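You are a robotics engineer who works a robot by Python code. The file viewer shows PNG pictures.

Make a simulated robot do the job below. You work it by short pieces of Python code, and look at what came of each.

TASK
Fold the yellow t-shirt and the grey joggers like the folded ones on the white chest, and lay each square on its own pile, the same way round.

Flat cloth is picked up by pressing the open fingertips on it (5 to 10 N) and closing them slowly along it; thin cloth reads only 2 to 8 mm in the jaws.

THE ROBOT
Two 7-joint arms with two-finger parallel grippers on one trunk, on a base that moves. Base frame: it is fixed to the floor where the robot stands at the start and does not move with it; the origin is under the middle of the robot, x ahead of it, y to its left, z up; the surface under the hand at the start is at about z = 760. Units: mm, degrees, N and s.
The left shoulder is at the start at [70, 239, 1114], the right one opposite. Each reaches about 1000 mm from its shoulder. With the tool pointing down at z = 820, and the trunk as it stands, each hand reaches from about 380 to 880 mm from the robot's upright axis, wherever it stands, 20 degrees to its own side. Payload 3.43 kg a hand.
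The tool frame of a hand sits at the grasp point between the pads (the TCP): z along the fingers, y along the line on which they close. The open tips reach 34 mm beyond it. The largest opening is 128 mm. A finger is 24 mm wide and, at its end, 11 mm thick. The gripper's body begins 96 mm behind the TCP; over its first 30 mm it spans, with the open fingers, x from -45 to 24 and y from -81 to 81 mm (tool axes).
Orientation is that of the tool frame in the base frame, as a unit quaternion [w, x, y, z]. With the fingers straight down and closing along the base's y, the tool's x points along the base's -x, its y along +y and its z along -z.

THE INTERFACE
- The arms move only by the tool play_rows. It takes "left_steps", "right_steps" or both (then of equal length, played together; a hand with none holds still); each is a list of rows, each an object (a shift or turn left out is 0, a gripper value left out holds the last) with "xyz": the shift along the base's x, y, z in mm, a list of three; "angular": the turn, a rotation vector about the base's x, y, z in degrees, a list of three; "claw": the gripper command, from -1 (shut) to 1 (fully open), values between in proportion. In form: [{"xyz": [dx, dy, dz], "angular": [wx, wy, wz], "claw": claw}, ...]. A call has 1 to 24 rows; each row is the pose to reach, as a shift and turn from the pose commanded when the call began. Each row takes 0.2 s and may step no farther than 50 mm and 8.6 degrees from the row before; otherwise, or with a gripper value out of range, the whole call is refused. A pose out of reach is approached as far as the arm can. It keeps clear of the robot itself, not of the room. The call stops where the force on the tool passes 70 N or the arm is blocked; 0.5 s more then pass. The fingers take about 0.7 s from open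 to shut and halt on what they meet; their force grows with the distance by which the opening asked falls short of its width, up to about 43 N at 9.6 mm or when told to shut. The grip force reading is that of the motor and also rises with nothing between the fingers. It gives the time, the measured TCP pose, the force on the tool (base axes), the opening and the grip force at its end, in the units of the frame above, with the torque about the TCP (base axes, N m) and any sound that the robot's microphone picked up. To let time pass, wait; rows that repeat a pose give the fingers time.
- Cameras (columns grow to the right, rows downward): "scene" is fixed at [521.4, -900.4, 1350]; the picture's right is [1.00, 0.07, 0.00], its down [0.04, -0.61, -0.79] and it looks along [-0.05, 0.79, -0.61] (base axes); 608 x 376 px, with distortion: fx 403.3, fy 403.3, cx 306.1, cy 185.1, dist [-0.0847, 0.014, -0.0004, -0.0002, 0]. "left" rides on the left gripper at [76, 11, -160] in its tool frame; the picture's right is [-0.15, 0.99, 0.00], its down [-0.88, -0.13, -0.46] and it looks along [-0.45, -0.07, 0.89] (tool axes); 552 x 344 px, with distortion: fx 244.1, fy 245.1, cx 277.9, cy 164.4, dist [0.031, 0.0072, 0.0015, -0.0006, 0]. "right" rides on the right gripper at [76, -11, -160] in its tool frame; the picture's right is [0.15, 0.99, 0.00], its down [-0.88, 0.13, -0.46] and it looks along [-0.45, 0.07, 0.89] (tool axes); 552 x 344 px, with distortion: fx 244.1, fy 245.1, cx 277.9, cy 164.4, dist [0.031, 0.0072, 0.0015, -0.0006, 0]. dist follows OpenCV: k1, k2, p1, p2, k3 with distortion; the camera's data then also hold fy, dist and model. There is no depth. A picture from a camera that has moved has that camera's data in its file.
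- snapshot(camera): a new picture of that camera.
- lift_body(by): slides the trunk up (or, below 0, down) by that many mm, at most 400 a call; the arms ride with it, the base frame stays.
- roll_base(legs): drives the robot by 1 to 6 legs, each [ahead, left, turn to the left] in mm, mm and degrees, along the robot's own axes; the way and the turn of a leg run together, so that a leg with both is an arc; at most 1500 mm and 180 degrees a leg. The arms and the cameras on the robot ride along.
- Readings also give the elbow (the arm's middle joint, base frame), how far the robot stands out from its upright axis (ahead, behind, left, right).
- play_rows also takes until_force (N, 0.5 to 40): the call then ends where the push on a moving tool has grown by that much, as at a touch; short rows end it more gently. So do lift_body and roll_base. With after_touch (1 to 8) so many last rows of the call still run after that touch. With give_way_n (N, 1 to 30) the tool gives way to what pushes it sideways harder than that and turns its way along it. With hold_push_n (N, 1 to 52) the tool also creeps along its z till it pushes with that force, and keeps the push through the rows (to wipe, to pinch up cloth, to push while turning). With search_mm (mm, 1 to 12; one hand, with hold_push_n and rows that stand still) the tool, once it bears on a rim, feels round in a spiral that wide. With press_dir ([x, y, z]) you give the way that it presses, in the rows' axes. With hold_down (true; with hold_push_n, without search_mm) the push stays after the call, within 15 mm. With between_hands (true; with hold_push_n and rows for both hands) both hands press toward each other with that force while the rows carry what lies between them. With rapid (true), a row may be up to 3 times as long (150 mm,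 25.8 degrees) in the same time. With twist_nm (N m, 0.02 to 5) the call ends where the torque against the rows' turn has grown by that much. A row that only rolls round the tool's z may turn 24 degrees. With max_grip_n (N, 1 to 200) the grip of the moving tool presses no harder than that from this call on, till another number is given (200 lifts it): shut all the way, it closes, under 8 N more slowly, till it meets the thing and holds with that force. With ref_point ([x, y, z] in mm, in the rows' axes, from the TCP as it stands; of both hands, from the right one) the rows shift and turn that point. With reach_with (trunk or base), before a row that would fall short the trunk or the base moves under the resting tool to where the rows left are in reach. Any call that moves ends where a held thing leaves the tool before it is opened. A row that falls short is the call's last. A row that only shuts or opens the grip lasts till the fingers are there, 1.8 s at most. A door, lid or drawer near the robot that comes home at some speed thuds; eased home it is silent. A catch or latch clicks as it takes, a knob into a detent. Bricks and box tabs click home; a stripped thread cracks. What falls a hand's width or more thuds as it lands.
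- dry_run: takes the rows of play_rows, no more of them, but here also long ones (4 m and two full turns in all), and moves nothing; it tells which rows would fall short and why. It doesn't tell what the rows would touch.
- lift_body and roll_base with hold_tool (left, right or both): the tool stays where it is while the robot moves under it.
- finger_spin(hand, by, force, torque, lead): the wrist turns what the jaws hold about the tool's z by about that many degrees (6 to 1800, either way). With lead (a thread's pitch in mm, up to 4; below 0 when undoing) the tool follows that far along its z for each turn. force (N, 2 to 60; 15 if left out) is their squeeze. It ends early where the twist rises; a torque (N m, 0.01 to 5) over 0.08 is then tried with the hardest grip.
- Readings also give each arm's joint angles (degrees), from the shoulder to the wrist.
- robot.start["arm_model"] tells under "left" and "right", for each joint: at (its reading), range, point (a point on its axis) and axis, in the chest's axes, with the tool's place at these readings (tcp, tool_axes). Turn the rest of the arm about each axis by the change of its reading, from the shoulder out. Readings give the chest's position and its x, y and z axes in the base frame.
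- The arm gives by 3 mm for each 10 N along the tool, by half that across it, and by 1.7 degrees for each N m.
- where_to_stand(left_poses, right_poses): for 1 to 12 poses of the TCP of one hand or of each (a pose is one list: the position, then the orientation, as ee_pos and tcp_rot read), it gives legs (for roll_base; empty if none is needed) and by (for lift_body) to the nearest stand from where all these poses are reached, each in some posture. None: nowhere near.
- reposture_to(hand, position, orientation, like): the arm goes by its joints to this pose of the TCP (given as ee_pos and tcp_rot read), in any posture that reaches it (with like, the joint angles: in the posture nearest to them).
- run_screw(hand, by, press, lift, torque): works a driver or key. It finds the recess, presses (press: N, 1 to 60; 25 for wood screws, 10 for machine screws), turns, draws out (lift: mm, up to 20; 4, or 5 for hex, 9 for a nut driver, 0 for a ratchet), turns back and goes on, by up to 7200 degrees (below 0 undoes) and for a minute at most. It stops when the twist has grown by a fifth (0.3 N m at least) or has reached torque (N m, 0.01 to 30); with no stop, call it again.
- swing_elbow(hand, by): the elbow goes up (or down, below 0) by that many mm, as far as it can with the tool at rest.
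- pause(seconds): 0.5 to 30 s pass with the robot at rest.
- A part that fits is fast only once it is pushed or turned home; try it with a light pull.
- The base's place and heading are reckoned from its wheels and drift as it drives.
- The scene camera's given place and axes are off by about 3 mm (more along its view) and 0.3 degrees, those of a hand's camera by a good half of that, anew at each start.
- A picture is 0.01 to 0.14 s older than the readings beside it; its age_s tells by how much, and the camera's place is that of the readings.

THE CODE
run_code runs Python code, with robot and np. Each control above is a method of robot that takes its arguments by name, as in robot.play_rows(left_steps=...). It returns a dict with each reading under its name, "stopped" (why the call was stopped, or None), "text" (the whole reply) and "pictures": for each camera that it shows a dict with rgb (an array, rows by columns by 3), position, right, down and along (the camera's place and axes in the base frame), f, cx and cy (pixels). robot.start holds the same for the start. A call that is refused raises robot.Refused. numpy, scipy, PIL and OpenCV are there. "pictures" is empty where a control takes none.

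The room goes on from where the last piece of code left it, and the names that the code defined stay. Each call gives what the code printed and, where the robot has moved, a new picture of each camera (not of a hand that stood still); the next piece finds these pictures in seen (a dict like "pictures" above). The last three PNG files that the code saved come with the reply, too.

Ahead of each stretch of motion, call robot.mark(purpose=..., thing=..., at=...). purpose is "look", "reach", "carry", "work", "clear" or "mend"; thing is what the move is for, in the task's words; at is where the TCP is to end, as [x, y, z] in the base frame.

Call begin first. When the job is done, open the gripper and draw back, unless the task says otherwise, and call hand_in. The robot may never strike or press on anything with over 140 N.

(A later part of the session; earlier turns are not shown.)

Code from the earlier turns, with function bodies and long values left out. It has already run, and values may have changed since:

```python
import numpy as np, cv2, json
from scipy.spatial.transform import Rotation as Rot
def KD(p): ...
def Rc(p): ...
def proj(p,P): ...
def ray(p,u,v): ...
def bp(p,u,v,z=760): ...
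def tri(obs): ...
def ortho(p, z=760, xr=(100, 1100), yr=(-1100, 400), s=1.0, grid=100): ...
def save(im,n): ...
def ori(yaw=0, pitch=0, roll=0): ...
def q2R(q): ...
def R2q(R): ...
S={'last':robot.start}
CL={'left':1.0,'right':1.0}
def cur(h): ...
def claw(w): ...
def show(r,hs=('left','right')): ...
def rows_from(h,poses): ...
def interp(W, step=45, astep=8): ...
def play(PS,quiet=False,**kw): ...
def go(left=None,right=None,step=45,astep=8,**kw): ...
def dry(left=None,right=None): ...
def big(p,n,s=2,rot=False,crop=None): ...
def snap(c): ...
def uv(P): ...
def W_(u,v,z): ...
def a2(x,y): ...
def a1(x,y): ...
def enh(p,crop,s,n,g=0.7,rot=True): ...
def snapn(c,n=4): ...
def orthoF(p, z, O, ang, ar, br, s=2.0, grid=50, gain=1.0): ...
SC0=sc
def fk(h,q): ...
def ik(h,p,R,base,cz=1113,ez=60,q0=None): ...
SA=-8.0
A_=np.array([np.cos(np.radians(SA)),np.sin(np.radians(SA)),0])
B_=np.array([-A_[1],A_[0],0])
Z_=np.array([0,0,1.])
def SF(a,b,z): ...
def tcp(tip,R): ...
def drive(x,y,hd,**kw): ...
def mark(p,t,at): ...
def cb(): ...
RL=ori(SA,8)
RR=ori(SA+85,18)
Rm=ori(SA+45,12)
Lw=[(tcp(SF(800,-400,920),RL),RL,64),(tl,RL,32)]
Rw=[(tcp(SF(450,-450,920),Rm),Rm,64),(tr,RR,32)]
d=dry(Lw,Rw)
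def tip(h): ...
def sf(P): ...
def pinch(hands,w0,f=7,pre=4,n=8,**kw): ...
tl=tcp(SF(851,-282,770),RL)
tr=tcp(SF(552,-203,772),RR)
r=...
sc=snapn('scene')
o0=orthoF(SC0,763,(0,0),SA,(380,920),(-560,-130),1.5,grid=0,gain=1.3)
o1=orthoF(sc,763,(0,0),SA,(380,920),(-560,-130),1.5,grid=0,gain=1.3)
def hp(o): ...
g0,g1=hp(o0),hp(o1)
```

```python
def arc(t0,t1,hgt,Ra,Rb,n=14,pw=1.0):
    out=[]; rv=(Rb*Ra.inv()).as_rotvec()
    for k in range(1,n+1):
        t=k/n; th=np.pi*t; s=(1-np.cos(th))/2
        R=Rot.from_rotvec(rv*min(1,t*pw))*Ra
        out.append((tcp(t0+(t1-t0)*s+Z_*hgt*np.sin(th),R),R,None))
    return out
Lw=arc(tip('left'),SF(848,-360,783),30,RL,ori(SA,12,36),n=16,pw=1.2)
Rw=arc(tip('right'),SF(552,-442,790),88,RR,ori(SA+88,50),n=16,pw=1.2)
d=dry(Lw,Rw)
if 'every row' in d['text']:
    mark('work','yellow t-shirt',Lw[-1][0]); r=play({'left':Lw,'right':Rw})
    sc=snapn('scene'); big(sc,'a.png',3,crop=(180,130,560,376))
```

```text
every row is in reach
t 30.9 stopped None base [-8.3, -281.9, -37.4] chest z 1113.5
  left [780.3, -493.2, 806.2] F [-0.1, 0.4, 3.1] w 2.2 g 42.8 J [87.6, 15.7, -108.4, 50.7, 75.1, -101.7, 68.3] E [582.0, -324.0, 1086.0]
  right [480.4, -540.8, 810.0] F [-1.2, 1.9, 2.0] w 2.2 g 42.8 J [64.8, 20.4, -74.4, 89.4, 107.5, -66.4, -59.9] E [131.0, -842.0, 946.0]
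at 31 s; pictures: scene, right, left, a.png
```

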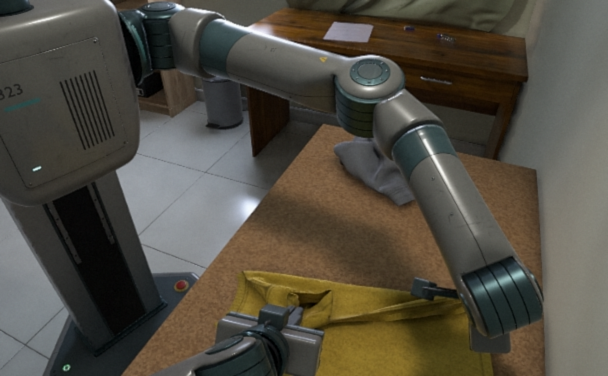

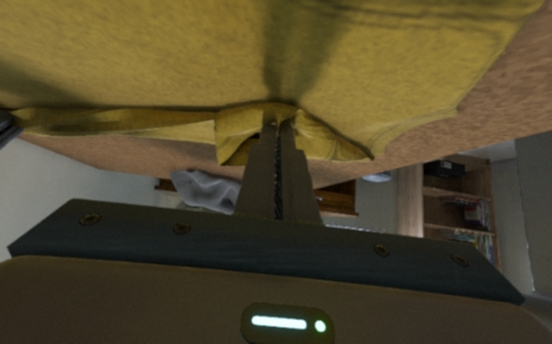

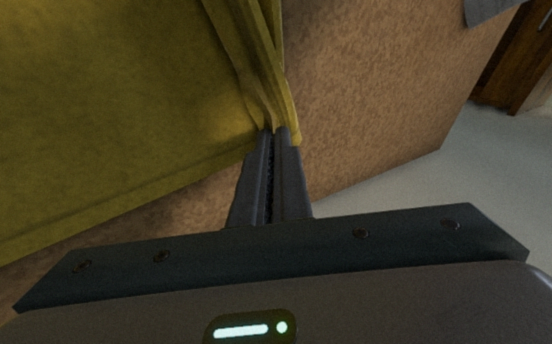

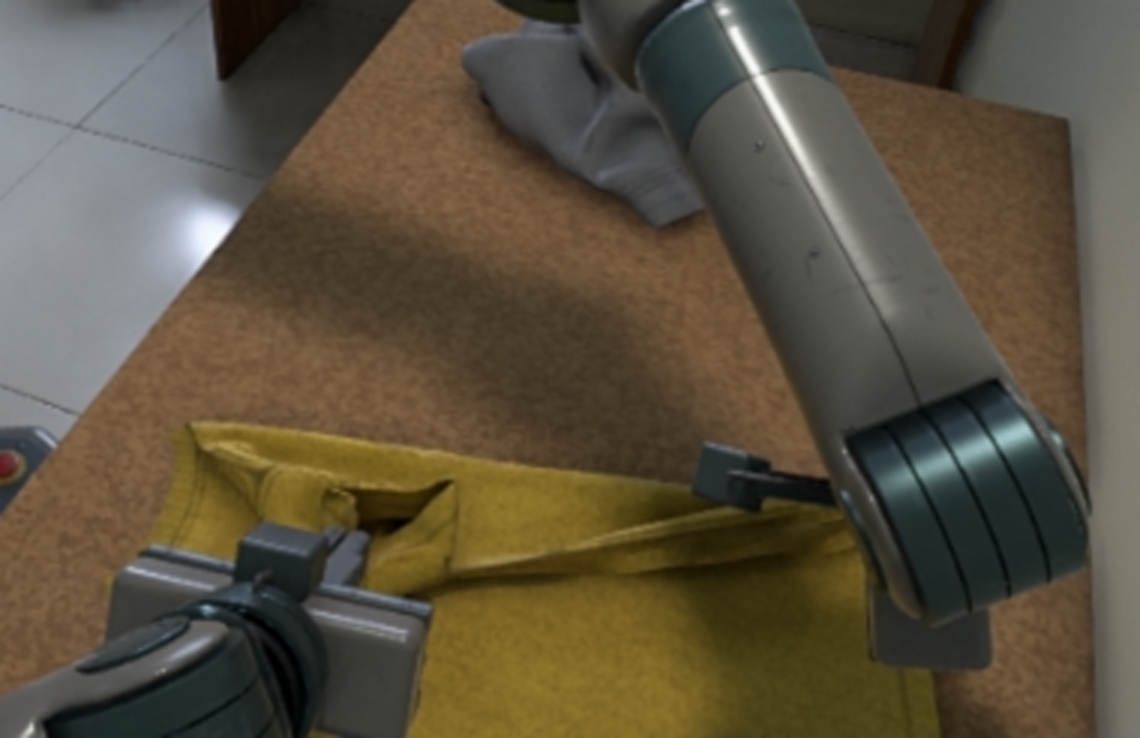

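```python
Pl=snapn('left');Pr=snapn('right')
save(np.hstack([orthoF(p,767,(0,0),SA,(380,920),(-620,-250),1.6,gain=1.3) for p in (sc,Pl,Pr)]),'a.png')
big(Pl,'b.png',5,crop=(170,0,370,180)); big(Pr,'c.png',3,crop=(0,40,480,200),rot=True)
```

```text
at 31 s; pictures: a.png, b.png, c.png
```

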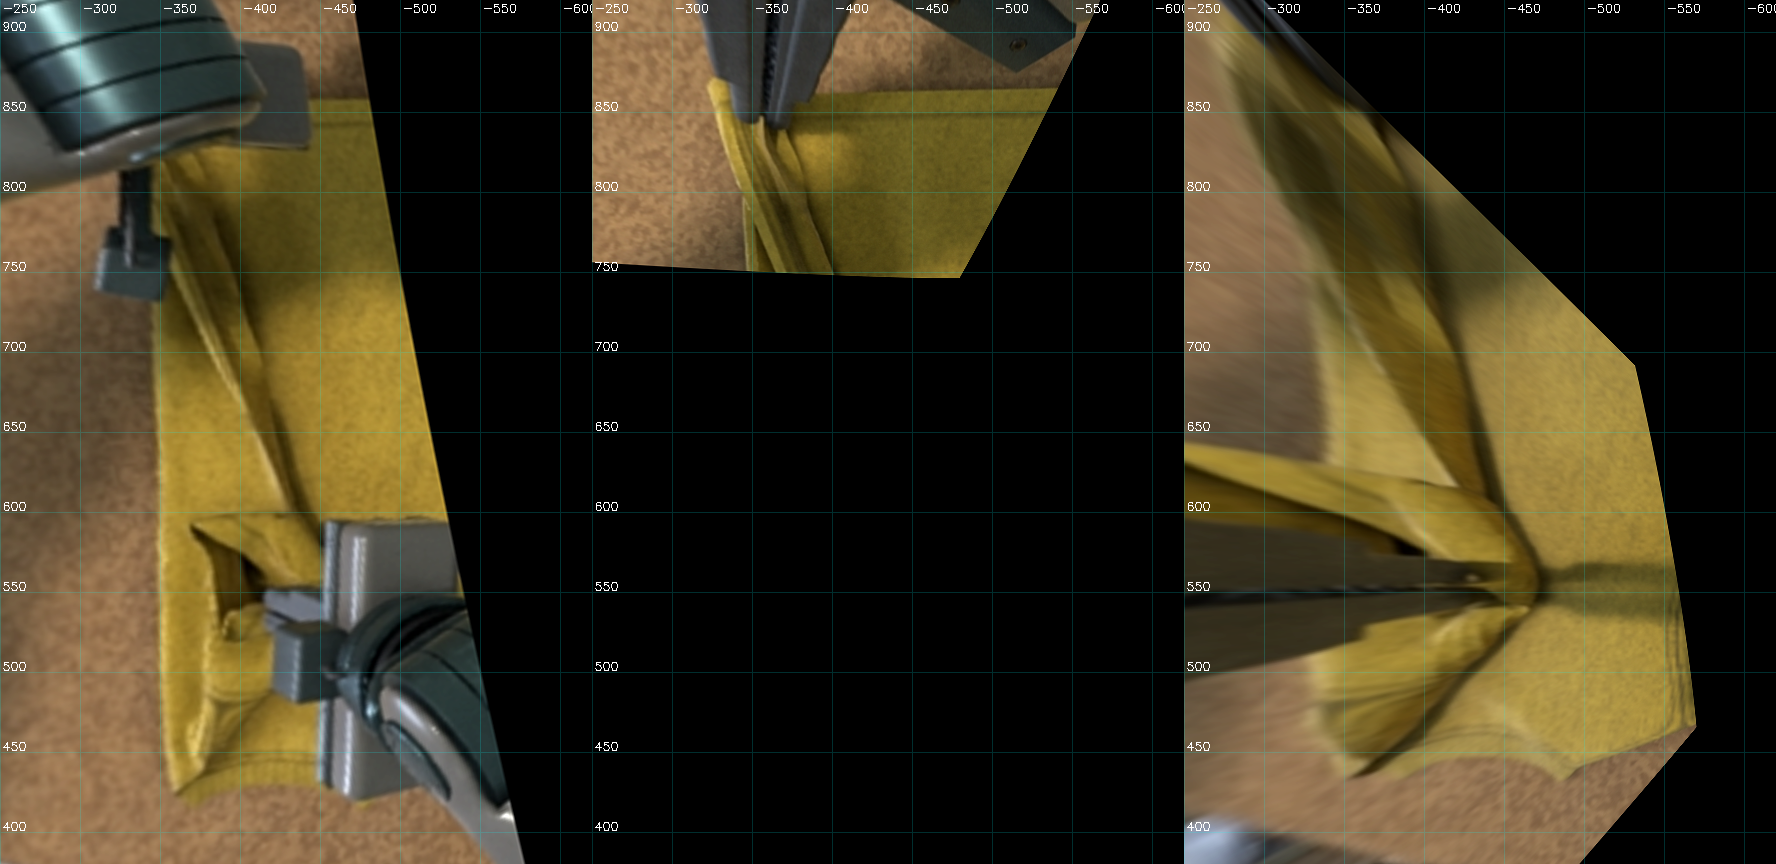

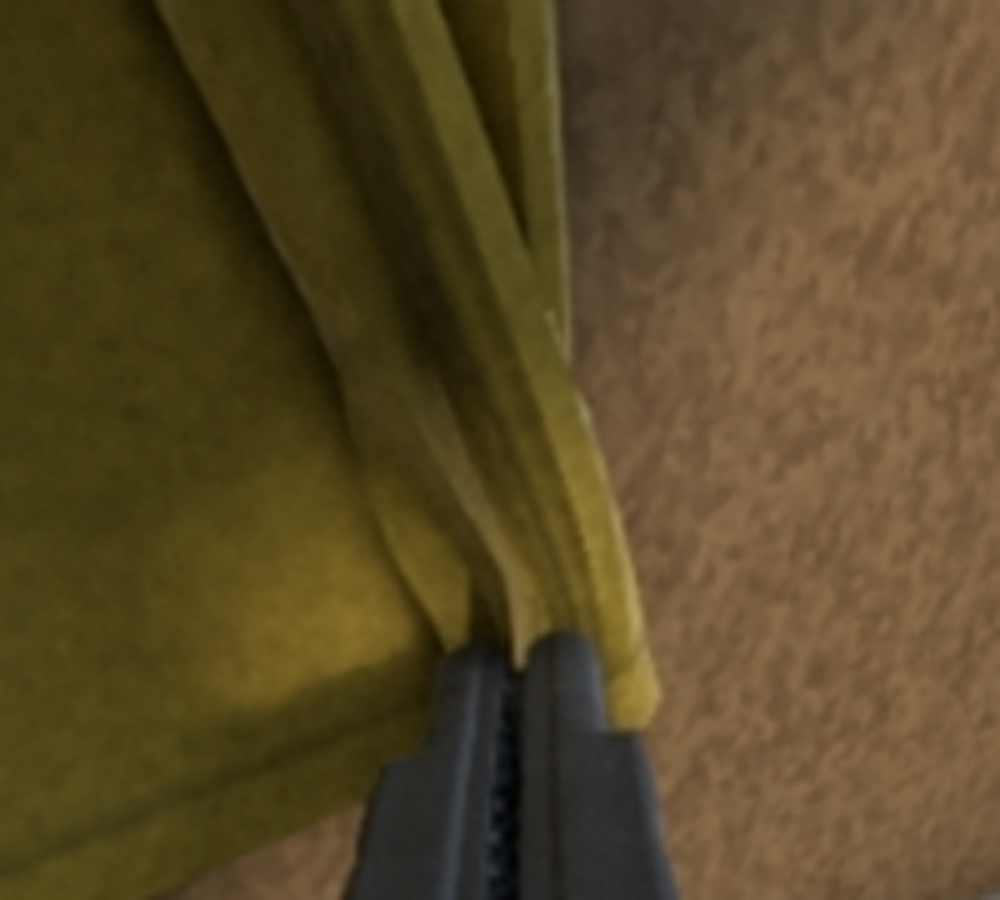

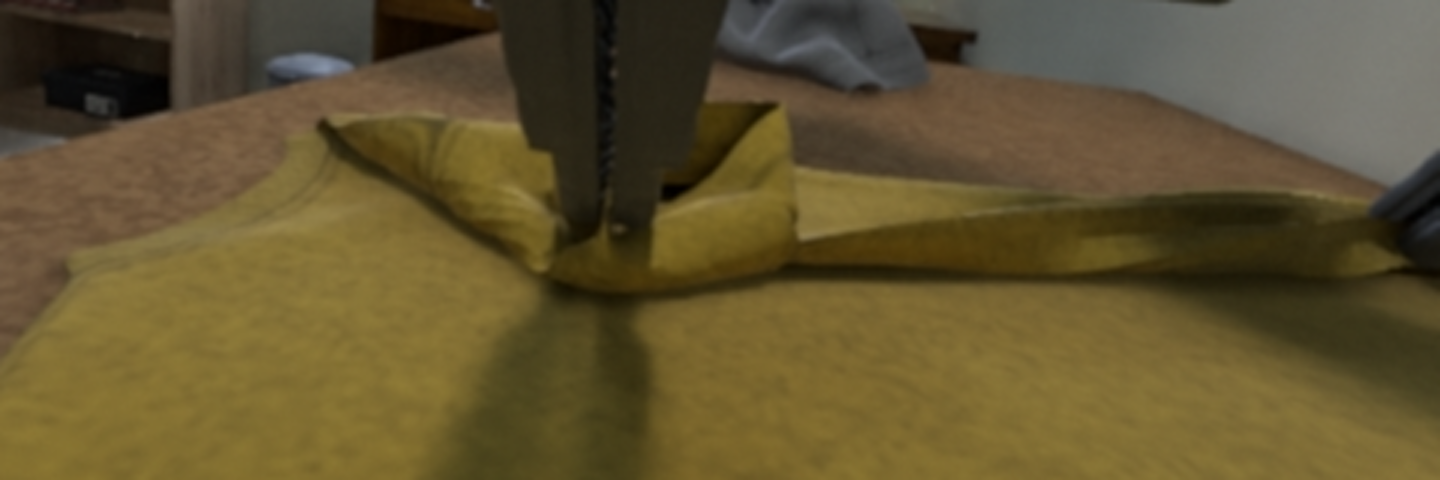

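```python
RL2=ori(SA,12,42); RR2=ori(SA+88,54)
tl=tcp(SF(848,-350,783),RL2); tr=tcp(SF(546,-416,792),RR2)
mark('work','yellow t-shirt',tl)
r=go([(tl,RL2,None)],[(tr,RR2,None)],step=8)
def look3(z=767,ar=(380,920),br=(-620,-250),s=1.6,ang=None,n='a.png',gain=1.3):
    global sc,Pl,Pr
    sc=snapn('scene');Pl=snapn('left');Pr=snapn('right')
    save(np.hstack([orthoF(p,z,(0,0),SA if ang is None else ang,ar,br,s,gain=gain) for p in (sc,Pl,Pr)]),n)
look3()
```

```text
t 33.1 stopped None base [-8.3, -281.9, -37.4] chest z 1113.4
  left [783.4, -486.6, 807.7] F [0.2, 0.0, 2.4] w 2.2 g 42.8 J [86.3, 11.7, -110.6, 42.9, 74.0, -105.2, 64.6] E [568.0, -350.0, 1075.0]
  right [478.2, -515.2, 811.5] F [-1.3, 1.5, 2.1] w 2.2 g 43.2 J [62.3, 19.3, -73.0, 90.1, 108.9, -64.7, -60.3] E [131.0, -832.0, 929.0]
at 33 s; pictures: scene, right, left, a.png
```

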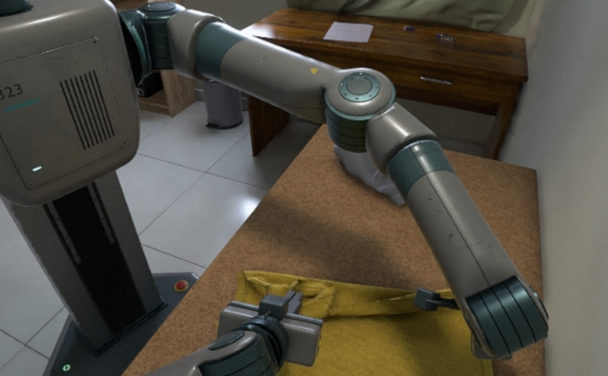

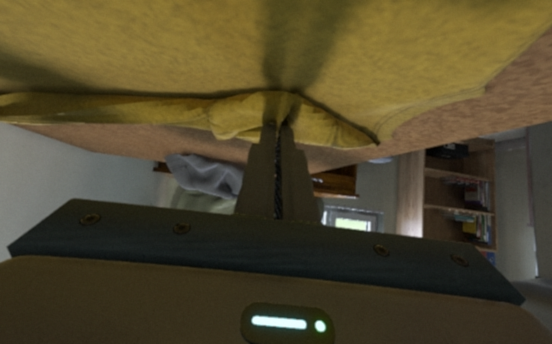

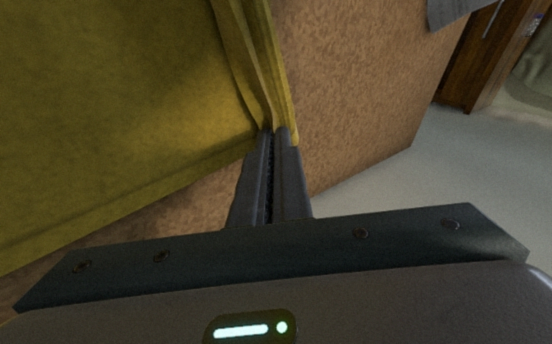

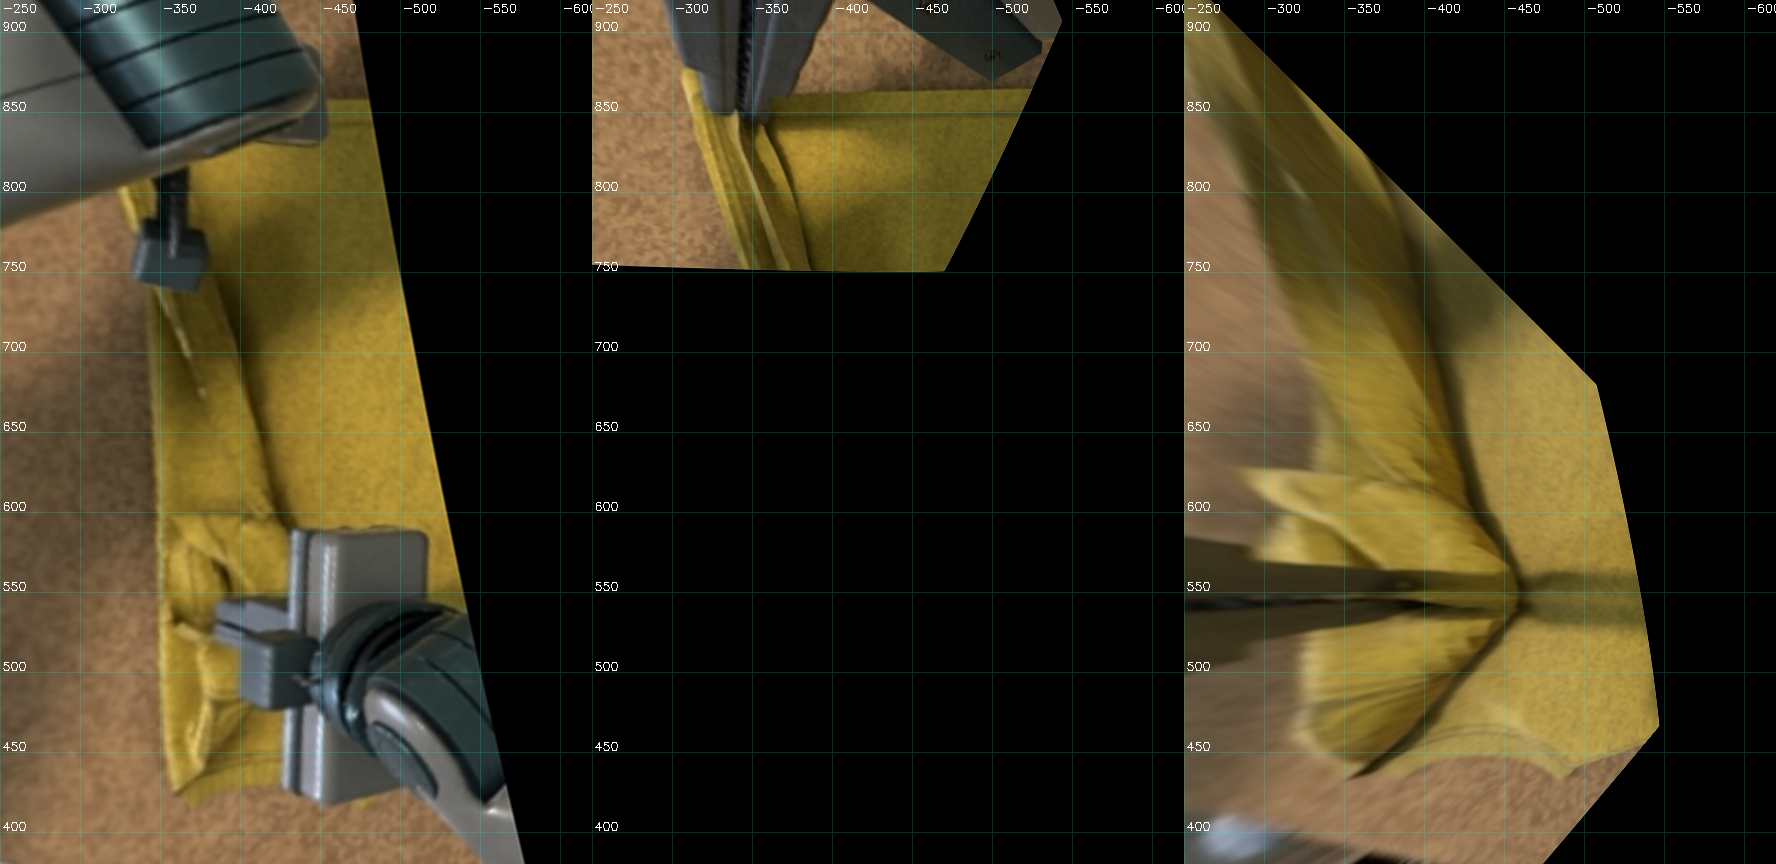

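```python
RLa=ori(SA,10,25); RRa=ori(SA+88,40); RLb=ori(SA,10,15); RRb=ori(SA+88,32)
Lw=[(tcp(SF(850,-330,800),RLa),RLa,None),(tcp(SF(850,-303,795),RLb),RLb,None)]
Rw=[(tcp(SF(546,-365,868),RRa),RRa,None),(tcp(SF(546,-268,866),RRb),RRb,None)]
mark('mend','yellow t-shirt',Lw[-1][0])
r=go(Lw,Rw,step=20)
look3(br=(-570,-200))
```

```text
t 36.7 stopped None base [-8.3, -281.9, -37.4] chest z 1112.8
  left [792.8, -424.6, 827.2] F [-0.4, 0.0, 1.1] w 2.0 g 43.0 J [91.3, 38.0, -101.8, 76.3, 78.7, -89.8, 70.3] E [625.0, -165.0, 1115.0]
  right [500.2, -358.4, 894.9] F [-0.3, 1.0, 1.1] w 2.2 g 43.0 J [82.0, -0.9, -83.2, 95.1, 94.8, -67.8, -24.4] E [265.0, -744.0, 1058.0]
at 37 s; pictures: scene, right, left, a.png
```

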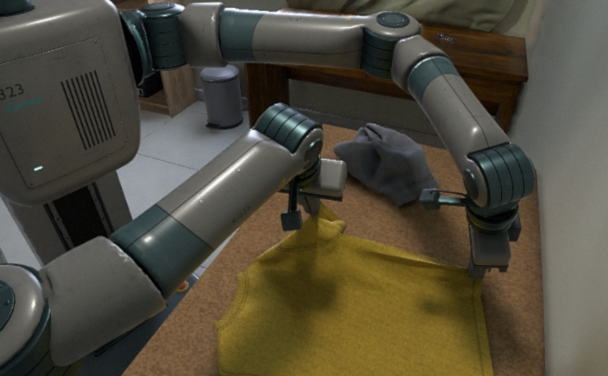

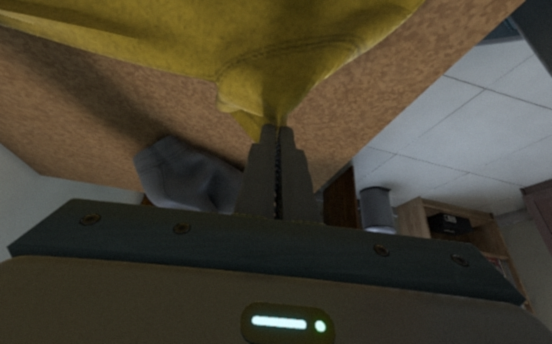

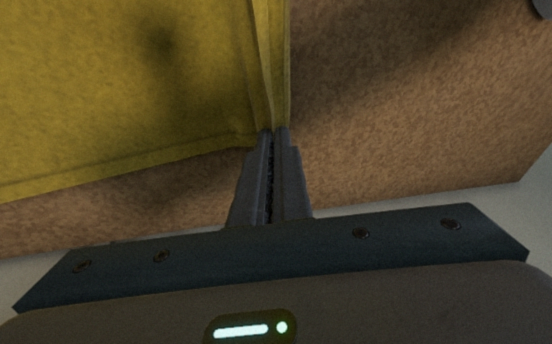

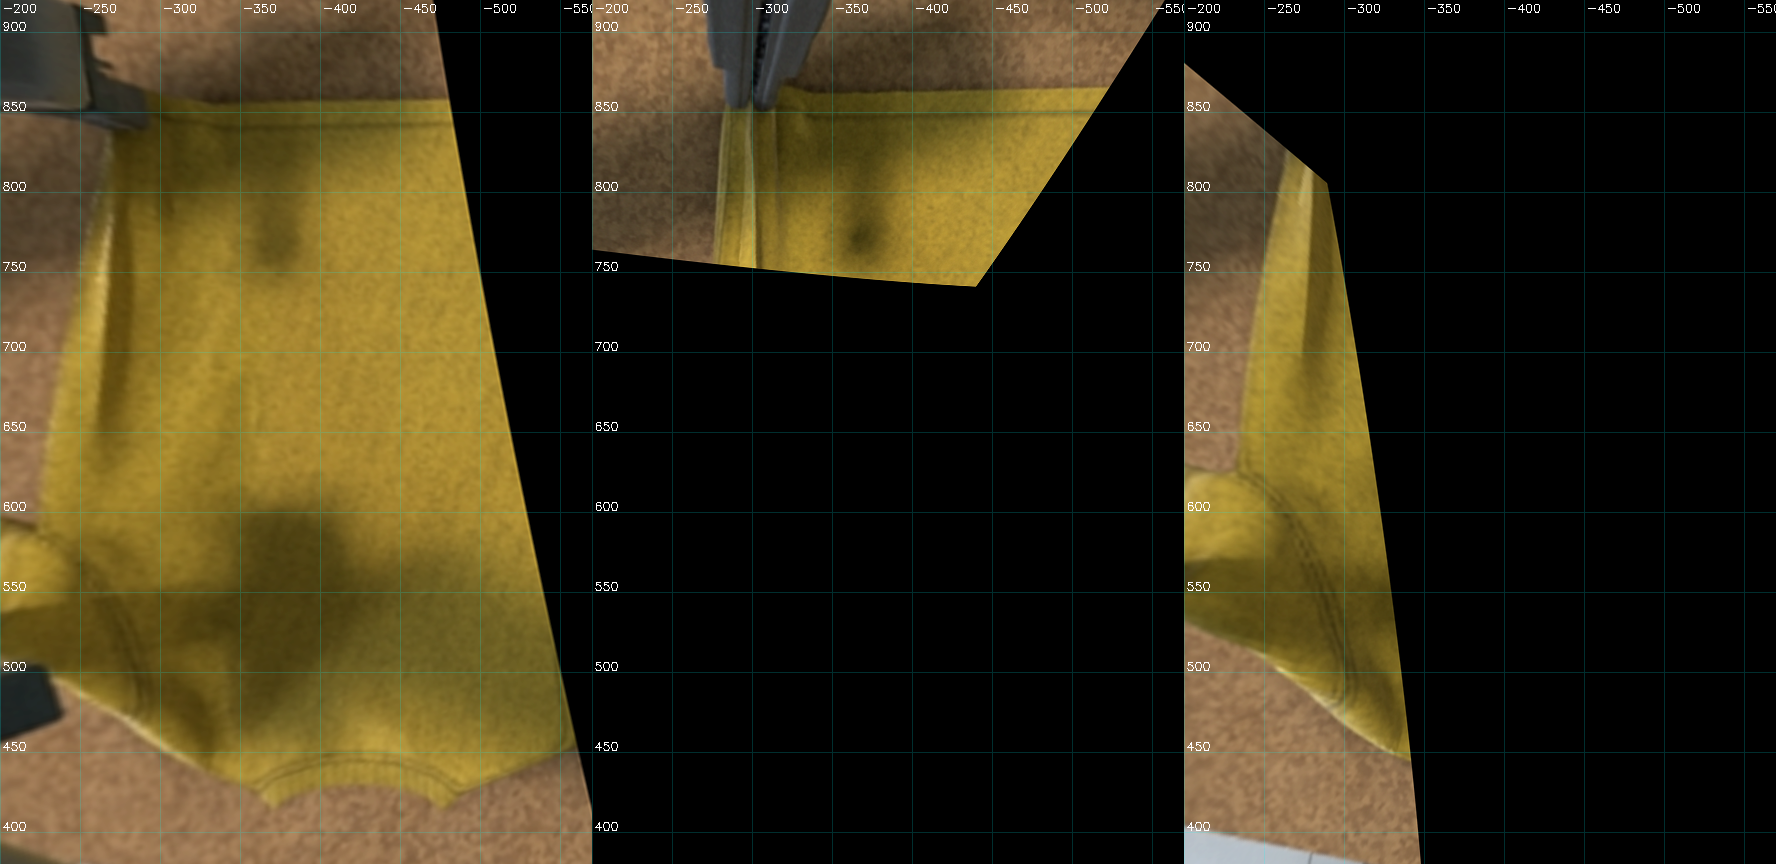

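```python
RLa=ori(SA,12,32); RRa=ori(SA+88,48); RLb=ori(SA,12,44); RRb=ori(SA+88,58)
Lw=[(tcp(SF(850,-322,792),RLa),RLa,None),(tcp(SF(850,-338,790),RLb),RLb,None),(tcp(SF(850,-346,785),RLb),RLb,None)]
Rw=[(tcp(SF(546,-335,845),RRa),RRa,None),(tcp(SF(544,-390,820),RRb),RRb,None),(tcp(SF(542,-414,800),RRb),RRb,None)]
mark('work','yellow t-shirt',Lw[-1][0])
r=go(Lw,Rw,step=15)
look3()
```

```text
t 40.1 stopped None base [-8.3, -281.9, -37.4] chest z 1113.3
  left [784.9, -485.5, 809.3] F [-0.2, 0.9, 2.9] w 2.0 g 42.8 J [86.1, 10.8, -111.3, 41.3, 73.4, -105.9, 63.4] E [564.0, -355.0, 1072.0]
  right [473.7, -514.2, 818.1] F [-0.6, 1.9, 1.9] w 2.2 g 42.5 J [60.5, 20.0, -71.0, 90.7, 110.8, -64.5, -61.7] E [123.0, -833.0, 920.0]
at 40 s; pictures: scene, right, left, a.png
```

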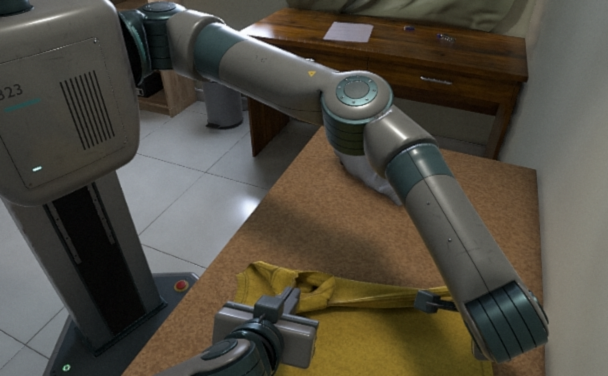

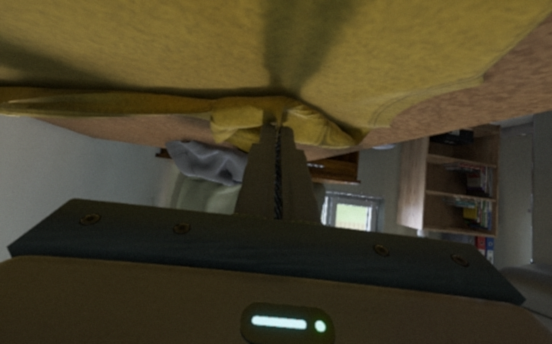

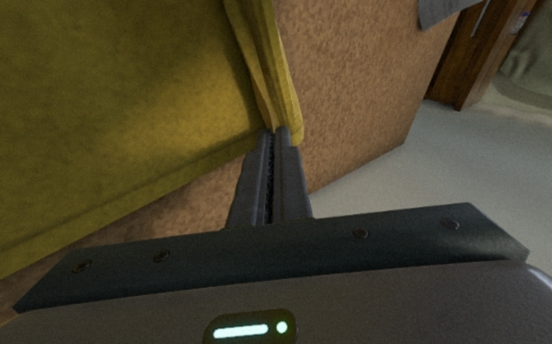

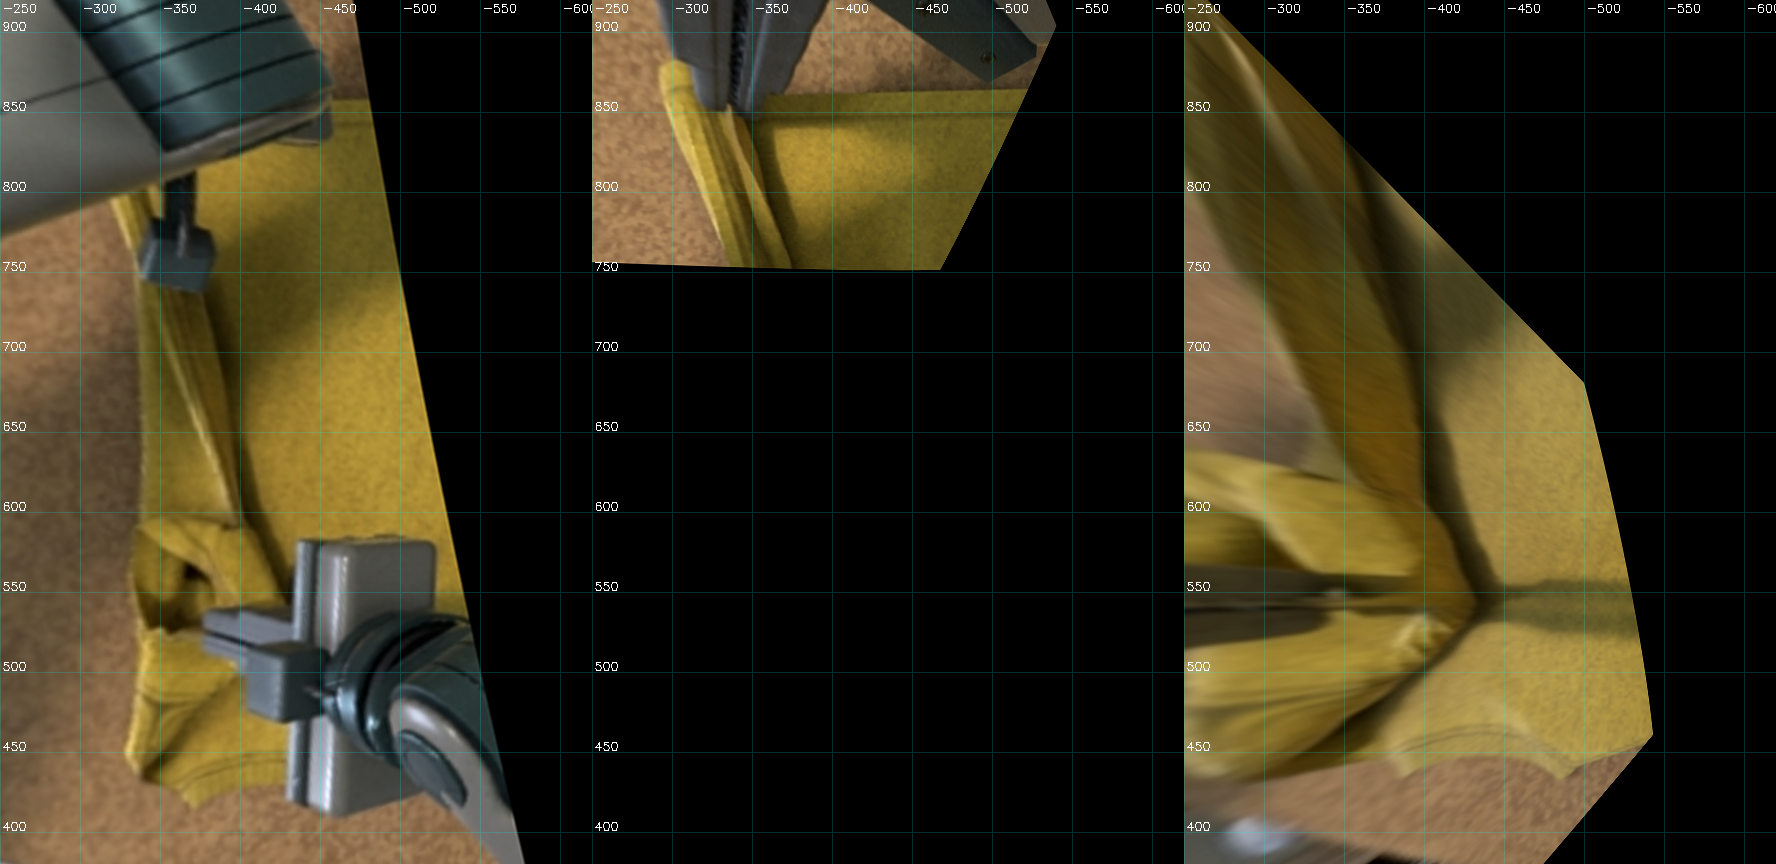

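```python
Lw=[(tcp(SF(850,-350,785),RLb),RLb,14),(tcp(SF(850,-362,785),RLb),RLb,18),(tcp(SF(848,-400,787),RLb),RLb,18),(tcp(SF(820,-450,850),ori(SA,18,10)),ori(SA,18,10),30)]
Rw=[(tcp(SF(542,-418,800),RRb),RRb,14),(tcp(SF(542,-432,800),RRb),RRb,22),(tcp(SF(542,-490,804),RRb),RRb,30),(tcp(SF(540,-580,860),ori(SA+45,25)),ori(SA+45,25),30)]
d=dry(Lw,Rw)
if 'every row' in d['text']:
    mark('clear','yellow t-shirt',Lw[-1][0])
    r=go(Lw,Rw,step=[1.5,5,15,40])
    look3()
```

```text
left hand would fall short: row 3, 4 (row 3: joint 4 at its end (1 is at the shoulder); short by 11.0 mm and 0.0 degrees; another posture of the arm reaches the last pose; with reach_with the robot looks for a place from which the rows are in reach)
at 40 s; pictures: scene
```

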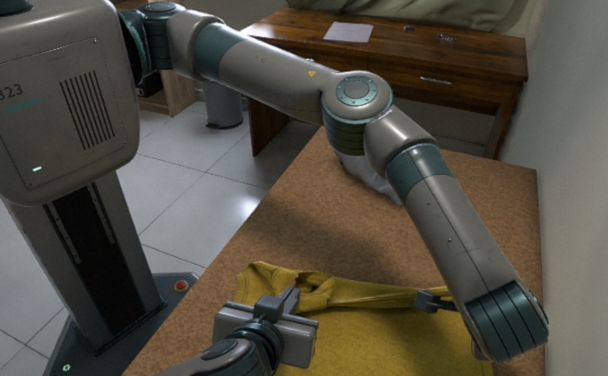

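```python
def wp(a,b,z,R,w=None): return (tcp(SF(a,b,z),R),R,w)
Lw=[wp(850,-350,785,RLb,14),wp(850,-362,785,ori(SA,13,40),18),wp(848,-400,786,ori(SA,16,27),18),wp(820,-450,850,ori(SA,18,5),30)]
d=dry(Lw,Rw)
if 'every row' in d['text']:
    mark('clear','yellow t-shirt',Lw[-1][0])
    r=go(Lw,Rw,step=[1.5,5,15,40])
    look3()
```

```text
every row is in reach
t 44.8 stopped None base [-8.3, -281.9, -37.4] chest z 1114.3
  left [738.7, -560.8, 881.9] F [-1.4, -0.3, 1.2] w 28.6 g 0.1 J [95.0, 28.5, -99.6, 79.2, 77.0, -85.7, 82.2] E [614.0, -235.0, 1143.0]
  right [442.6, -657.9, 890.9] F [-0.6, 0.2, 1.6] w 30.5 g 0.1 J [82.9, 32.3, -81.7, 110.6, 84.3, -71.2, 3.0] E [82.0, -906.0, 1073.0]
at 45 s; pictures: scene, right, left, a.png
```

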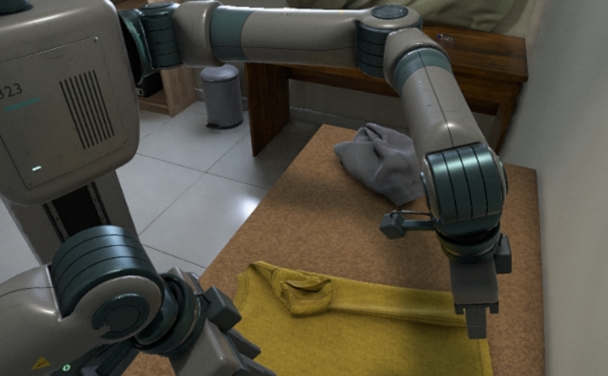

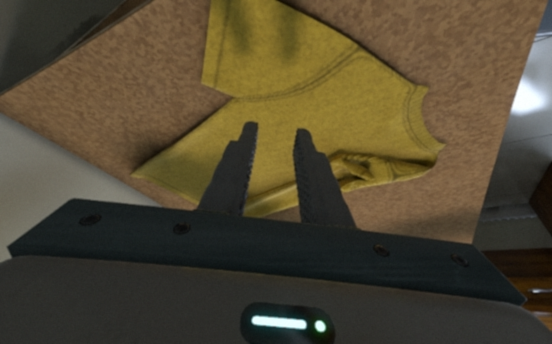

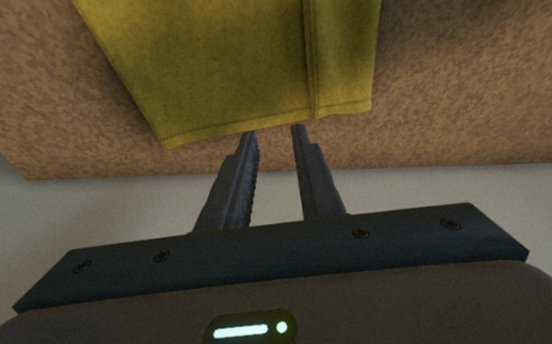

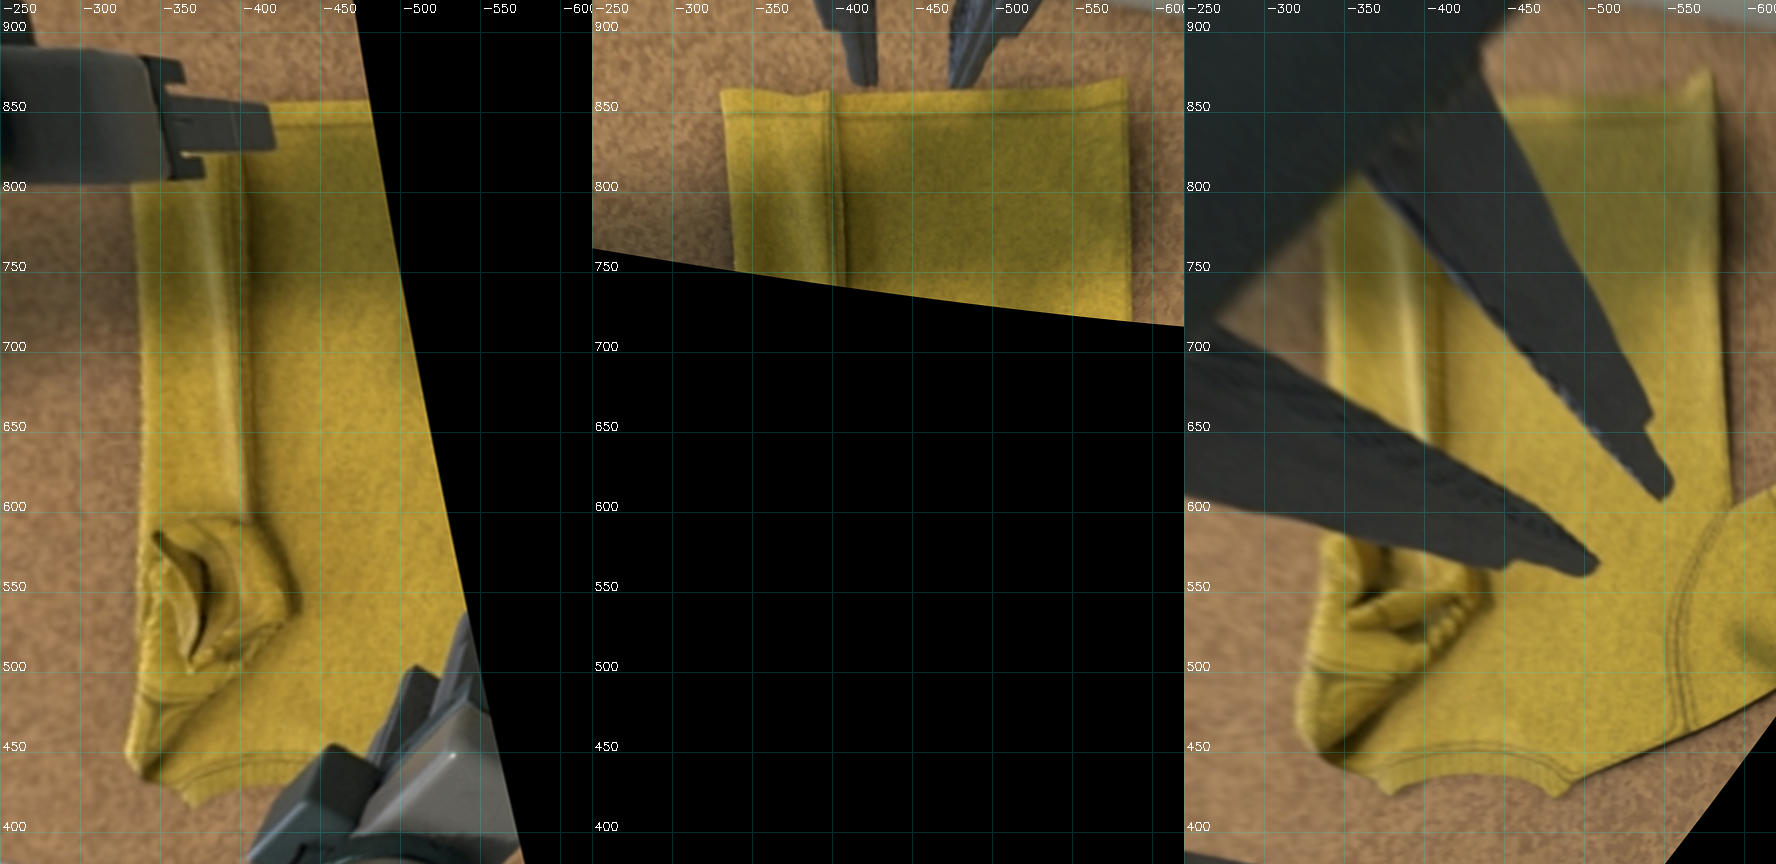

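```python
sc=snapn('scene',8); Pr=snapn('right',8)
enh(sc,(225,245,365,335),9,'a.png',g=1,rot=False); enh(Pr,(290,70,460,210),7,'b.png',g=1); enh(Pl,(140,0,400,160),5,'c.png',g=1)
```

```text
at 45 s; pictures: a.png, b.png, c.png
```

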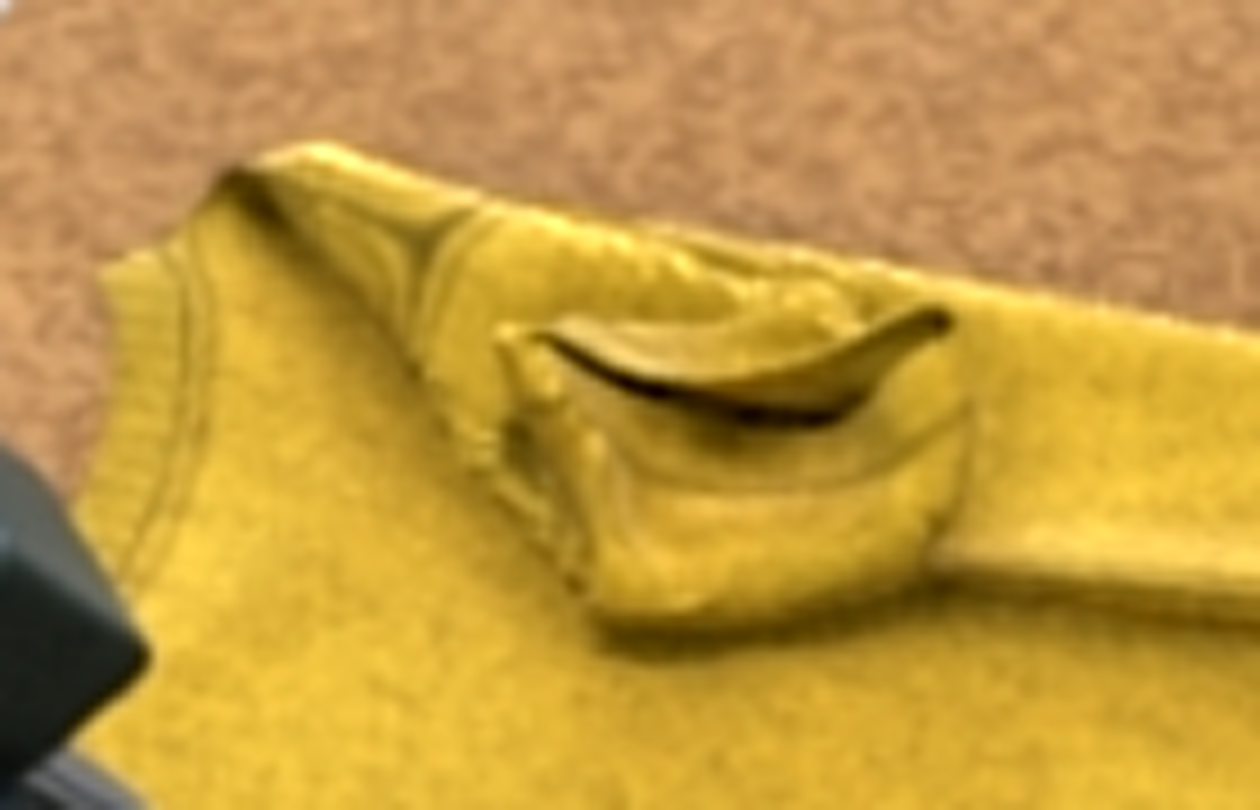

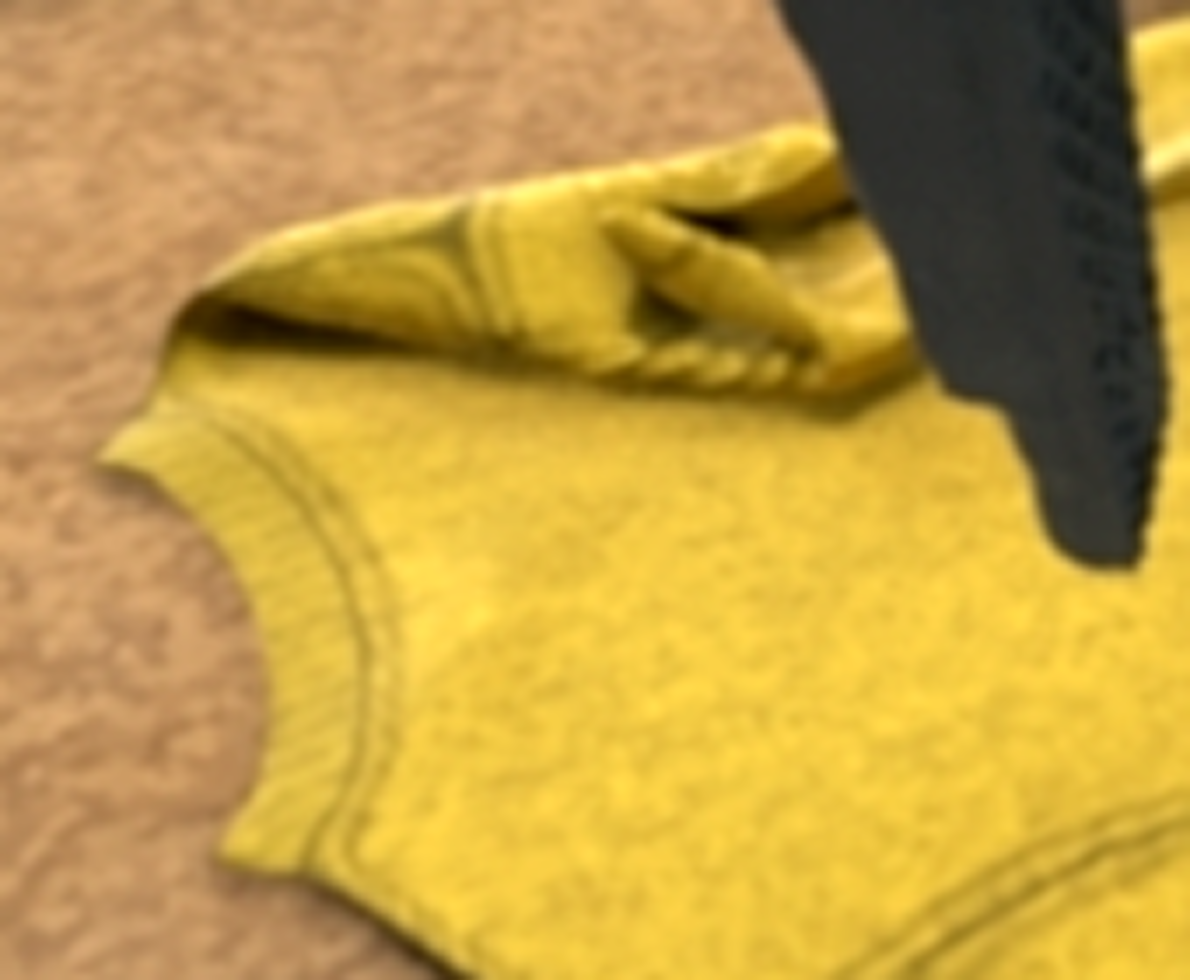

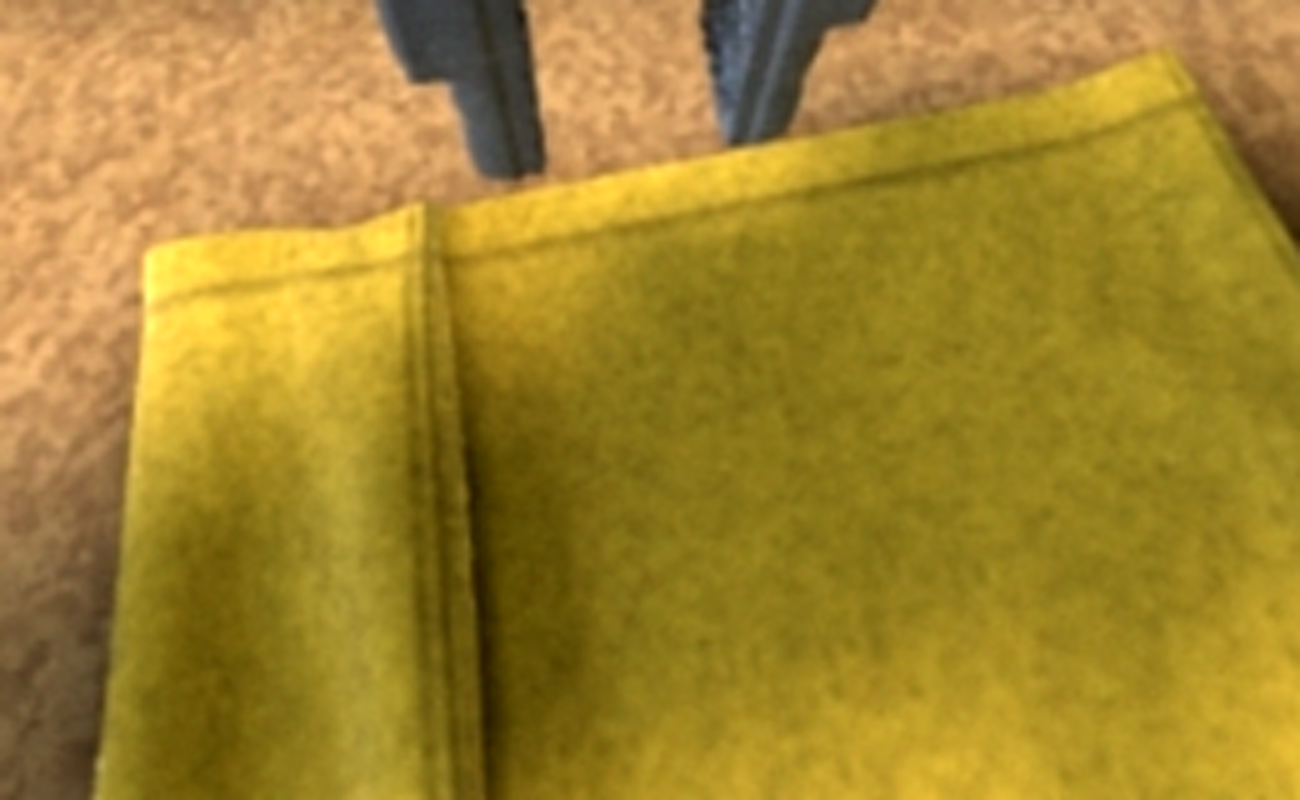

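```python
fs=lambda x,y:(225+x/9-.5,245+y/9-.5); fr=lambda x,y:(460-x/7-.5,210-y/7-.5)
for n,p1,p2 in [('collar tip',(103,268),(97,458)),('fold top',(230,172),(195,300)),('seam x',(425,243),(462,235)),('sleeve tip',(510,332),(612,212)),('bend',(595,615),(835,392)),('mouth mid',(680,392),(725,222))]:
    X,e=tri([(sc,*fs(*p1)),(Pr,*fr(*p2))]); print(n,sf(X),np.round(e,1),[sf(bp(sc,*fs(*p1),z))[:2] for z in (770,780,790)],[sf(bp(Pr,*fr(*p2),z))[:2] for z in (765,780,790)])
print([sf(bp(sc,*fs(950,318),z)) for z in (770,780,790)])
```

```text
collar tip [ 419.6 -373.9  767.6] [4.2 4.2] [array([ 416.6, -372.4]), array([ 420.5, -380.1]), array([ 424.3, -387.8])] [array([ 422.6, -375.3]), array([ 423.9, -395.4]), array([ 424.7, -408.8])]
fold top [ 443.9 -359.   785.8] [4.5 4.5] [array([ 434.1, -342.2]), array([ 437.6, -350.4]), array([ 441.2, -358.6])] [array([ 447.4, -333.1]), array([ 447.1, -355.9]), array([ 446.9, -371. ])]
seam x [ 490.2 -377.3  795.7] [4.7 4.7] [array([ 479.3, -352.1]), array([ 482.1, -360.2]), array([ 484.9, -368.2])] [array([ 500. , -337.7]), array([ 496.4, -360.1]), array([ 494. , -375.1])]
sleeve tip [ 513.8 -403.4  807.6] [3.5 3.5] [array([ 502.1, -370.9]), array([ 504.5, -378.6]), array([ 506.9, -386.3])] [array([ 531., -346.]), array([ 525.5, -367.9]), array([ 521.8, -382.5])]
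bend [ 538.4 -442.8  779.5] [4. 4.] [array([ 534.3, -432.3]), array([ 536.2, -438.9]), array([ 538. , -445.6])] [array([ 545.7, -431.9]), array([ 539.2, -448.4]), array([ 534.9, -459.5])]
mouth mid [ 541.8 -390.5  785.2] [0.5 0.5] [array([ 538.7, -378.4]), array([ 540.5, -386. ]), array([ 542.3, -393.6])] [array([ 551.2, -363.1]), array([ 544.3, -384. ]), array([ 539.8, -397.9])]
[array([ 588. , -349.3,  770. ]), array([ 588.9, -357.4,  780. ]), array([ 589.8, -365.5,  790. ])]
at 45 s; pictures: none, as the robot has not moved
```

```python
R1=ori(SA+10,5)
Rw=[wp(536,-412,835,R1,70)]
d=dry(None,Rw)
if 'every row' in d['text']:
    mark('mend','yellow t-shirt sleeve',Rw[-1][0]); r=go(None,Rw,step=35)
    Pr_old=Pr; Pr=snapn('right')
    save(np.hstack([orthoF(p,795,(0,0),SA,(420,640),(-500,-300),3,gain=1.4) for p in (sc,Pr_old,Pr)]),'a.png')
```

```text
every row is in reach
t 46.6 stopped None base [-8.3, -281.9, -37.4] chest z 1111.9
  right [470.3, -482.4, 868.4] F [-0.6, -0.5, 0.5] w 69.7 g 0.0 J [87.7, 1.7, -88.4, 101.1, 83.5, -89.3, 60.0] E [257.0, -762.0, 1096.0]
at 47 s; pictures: scene, right, a.png
```

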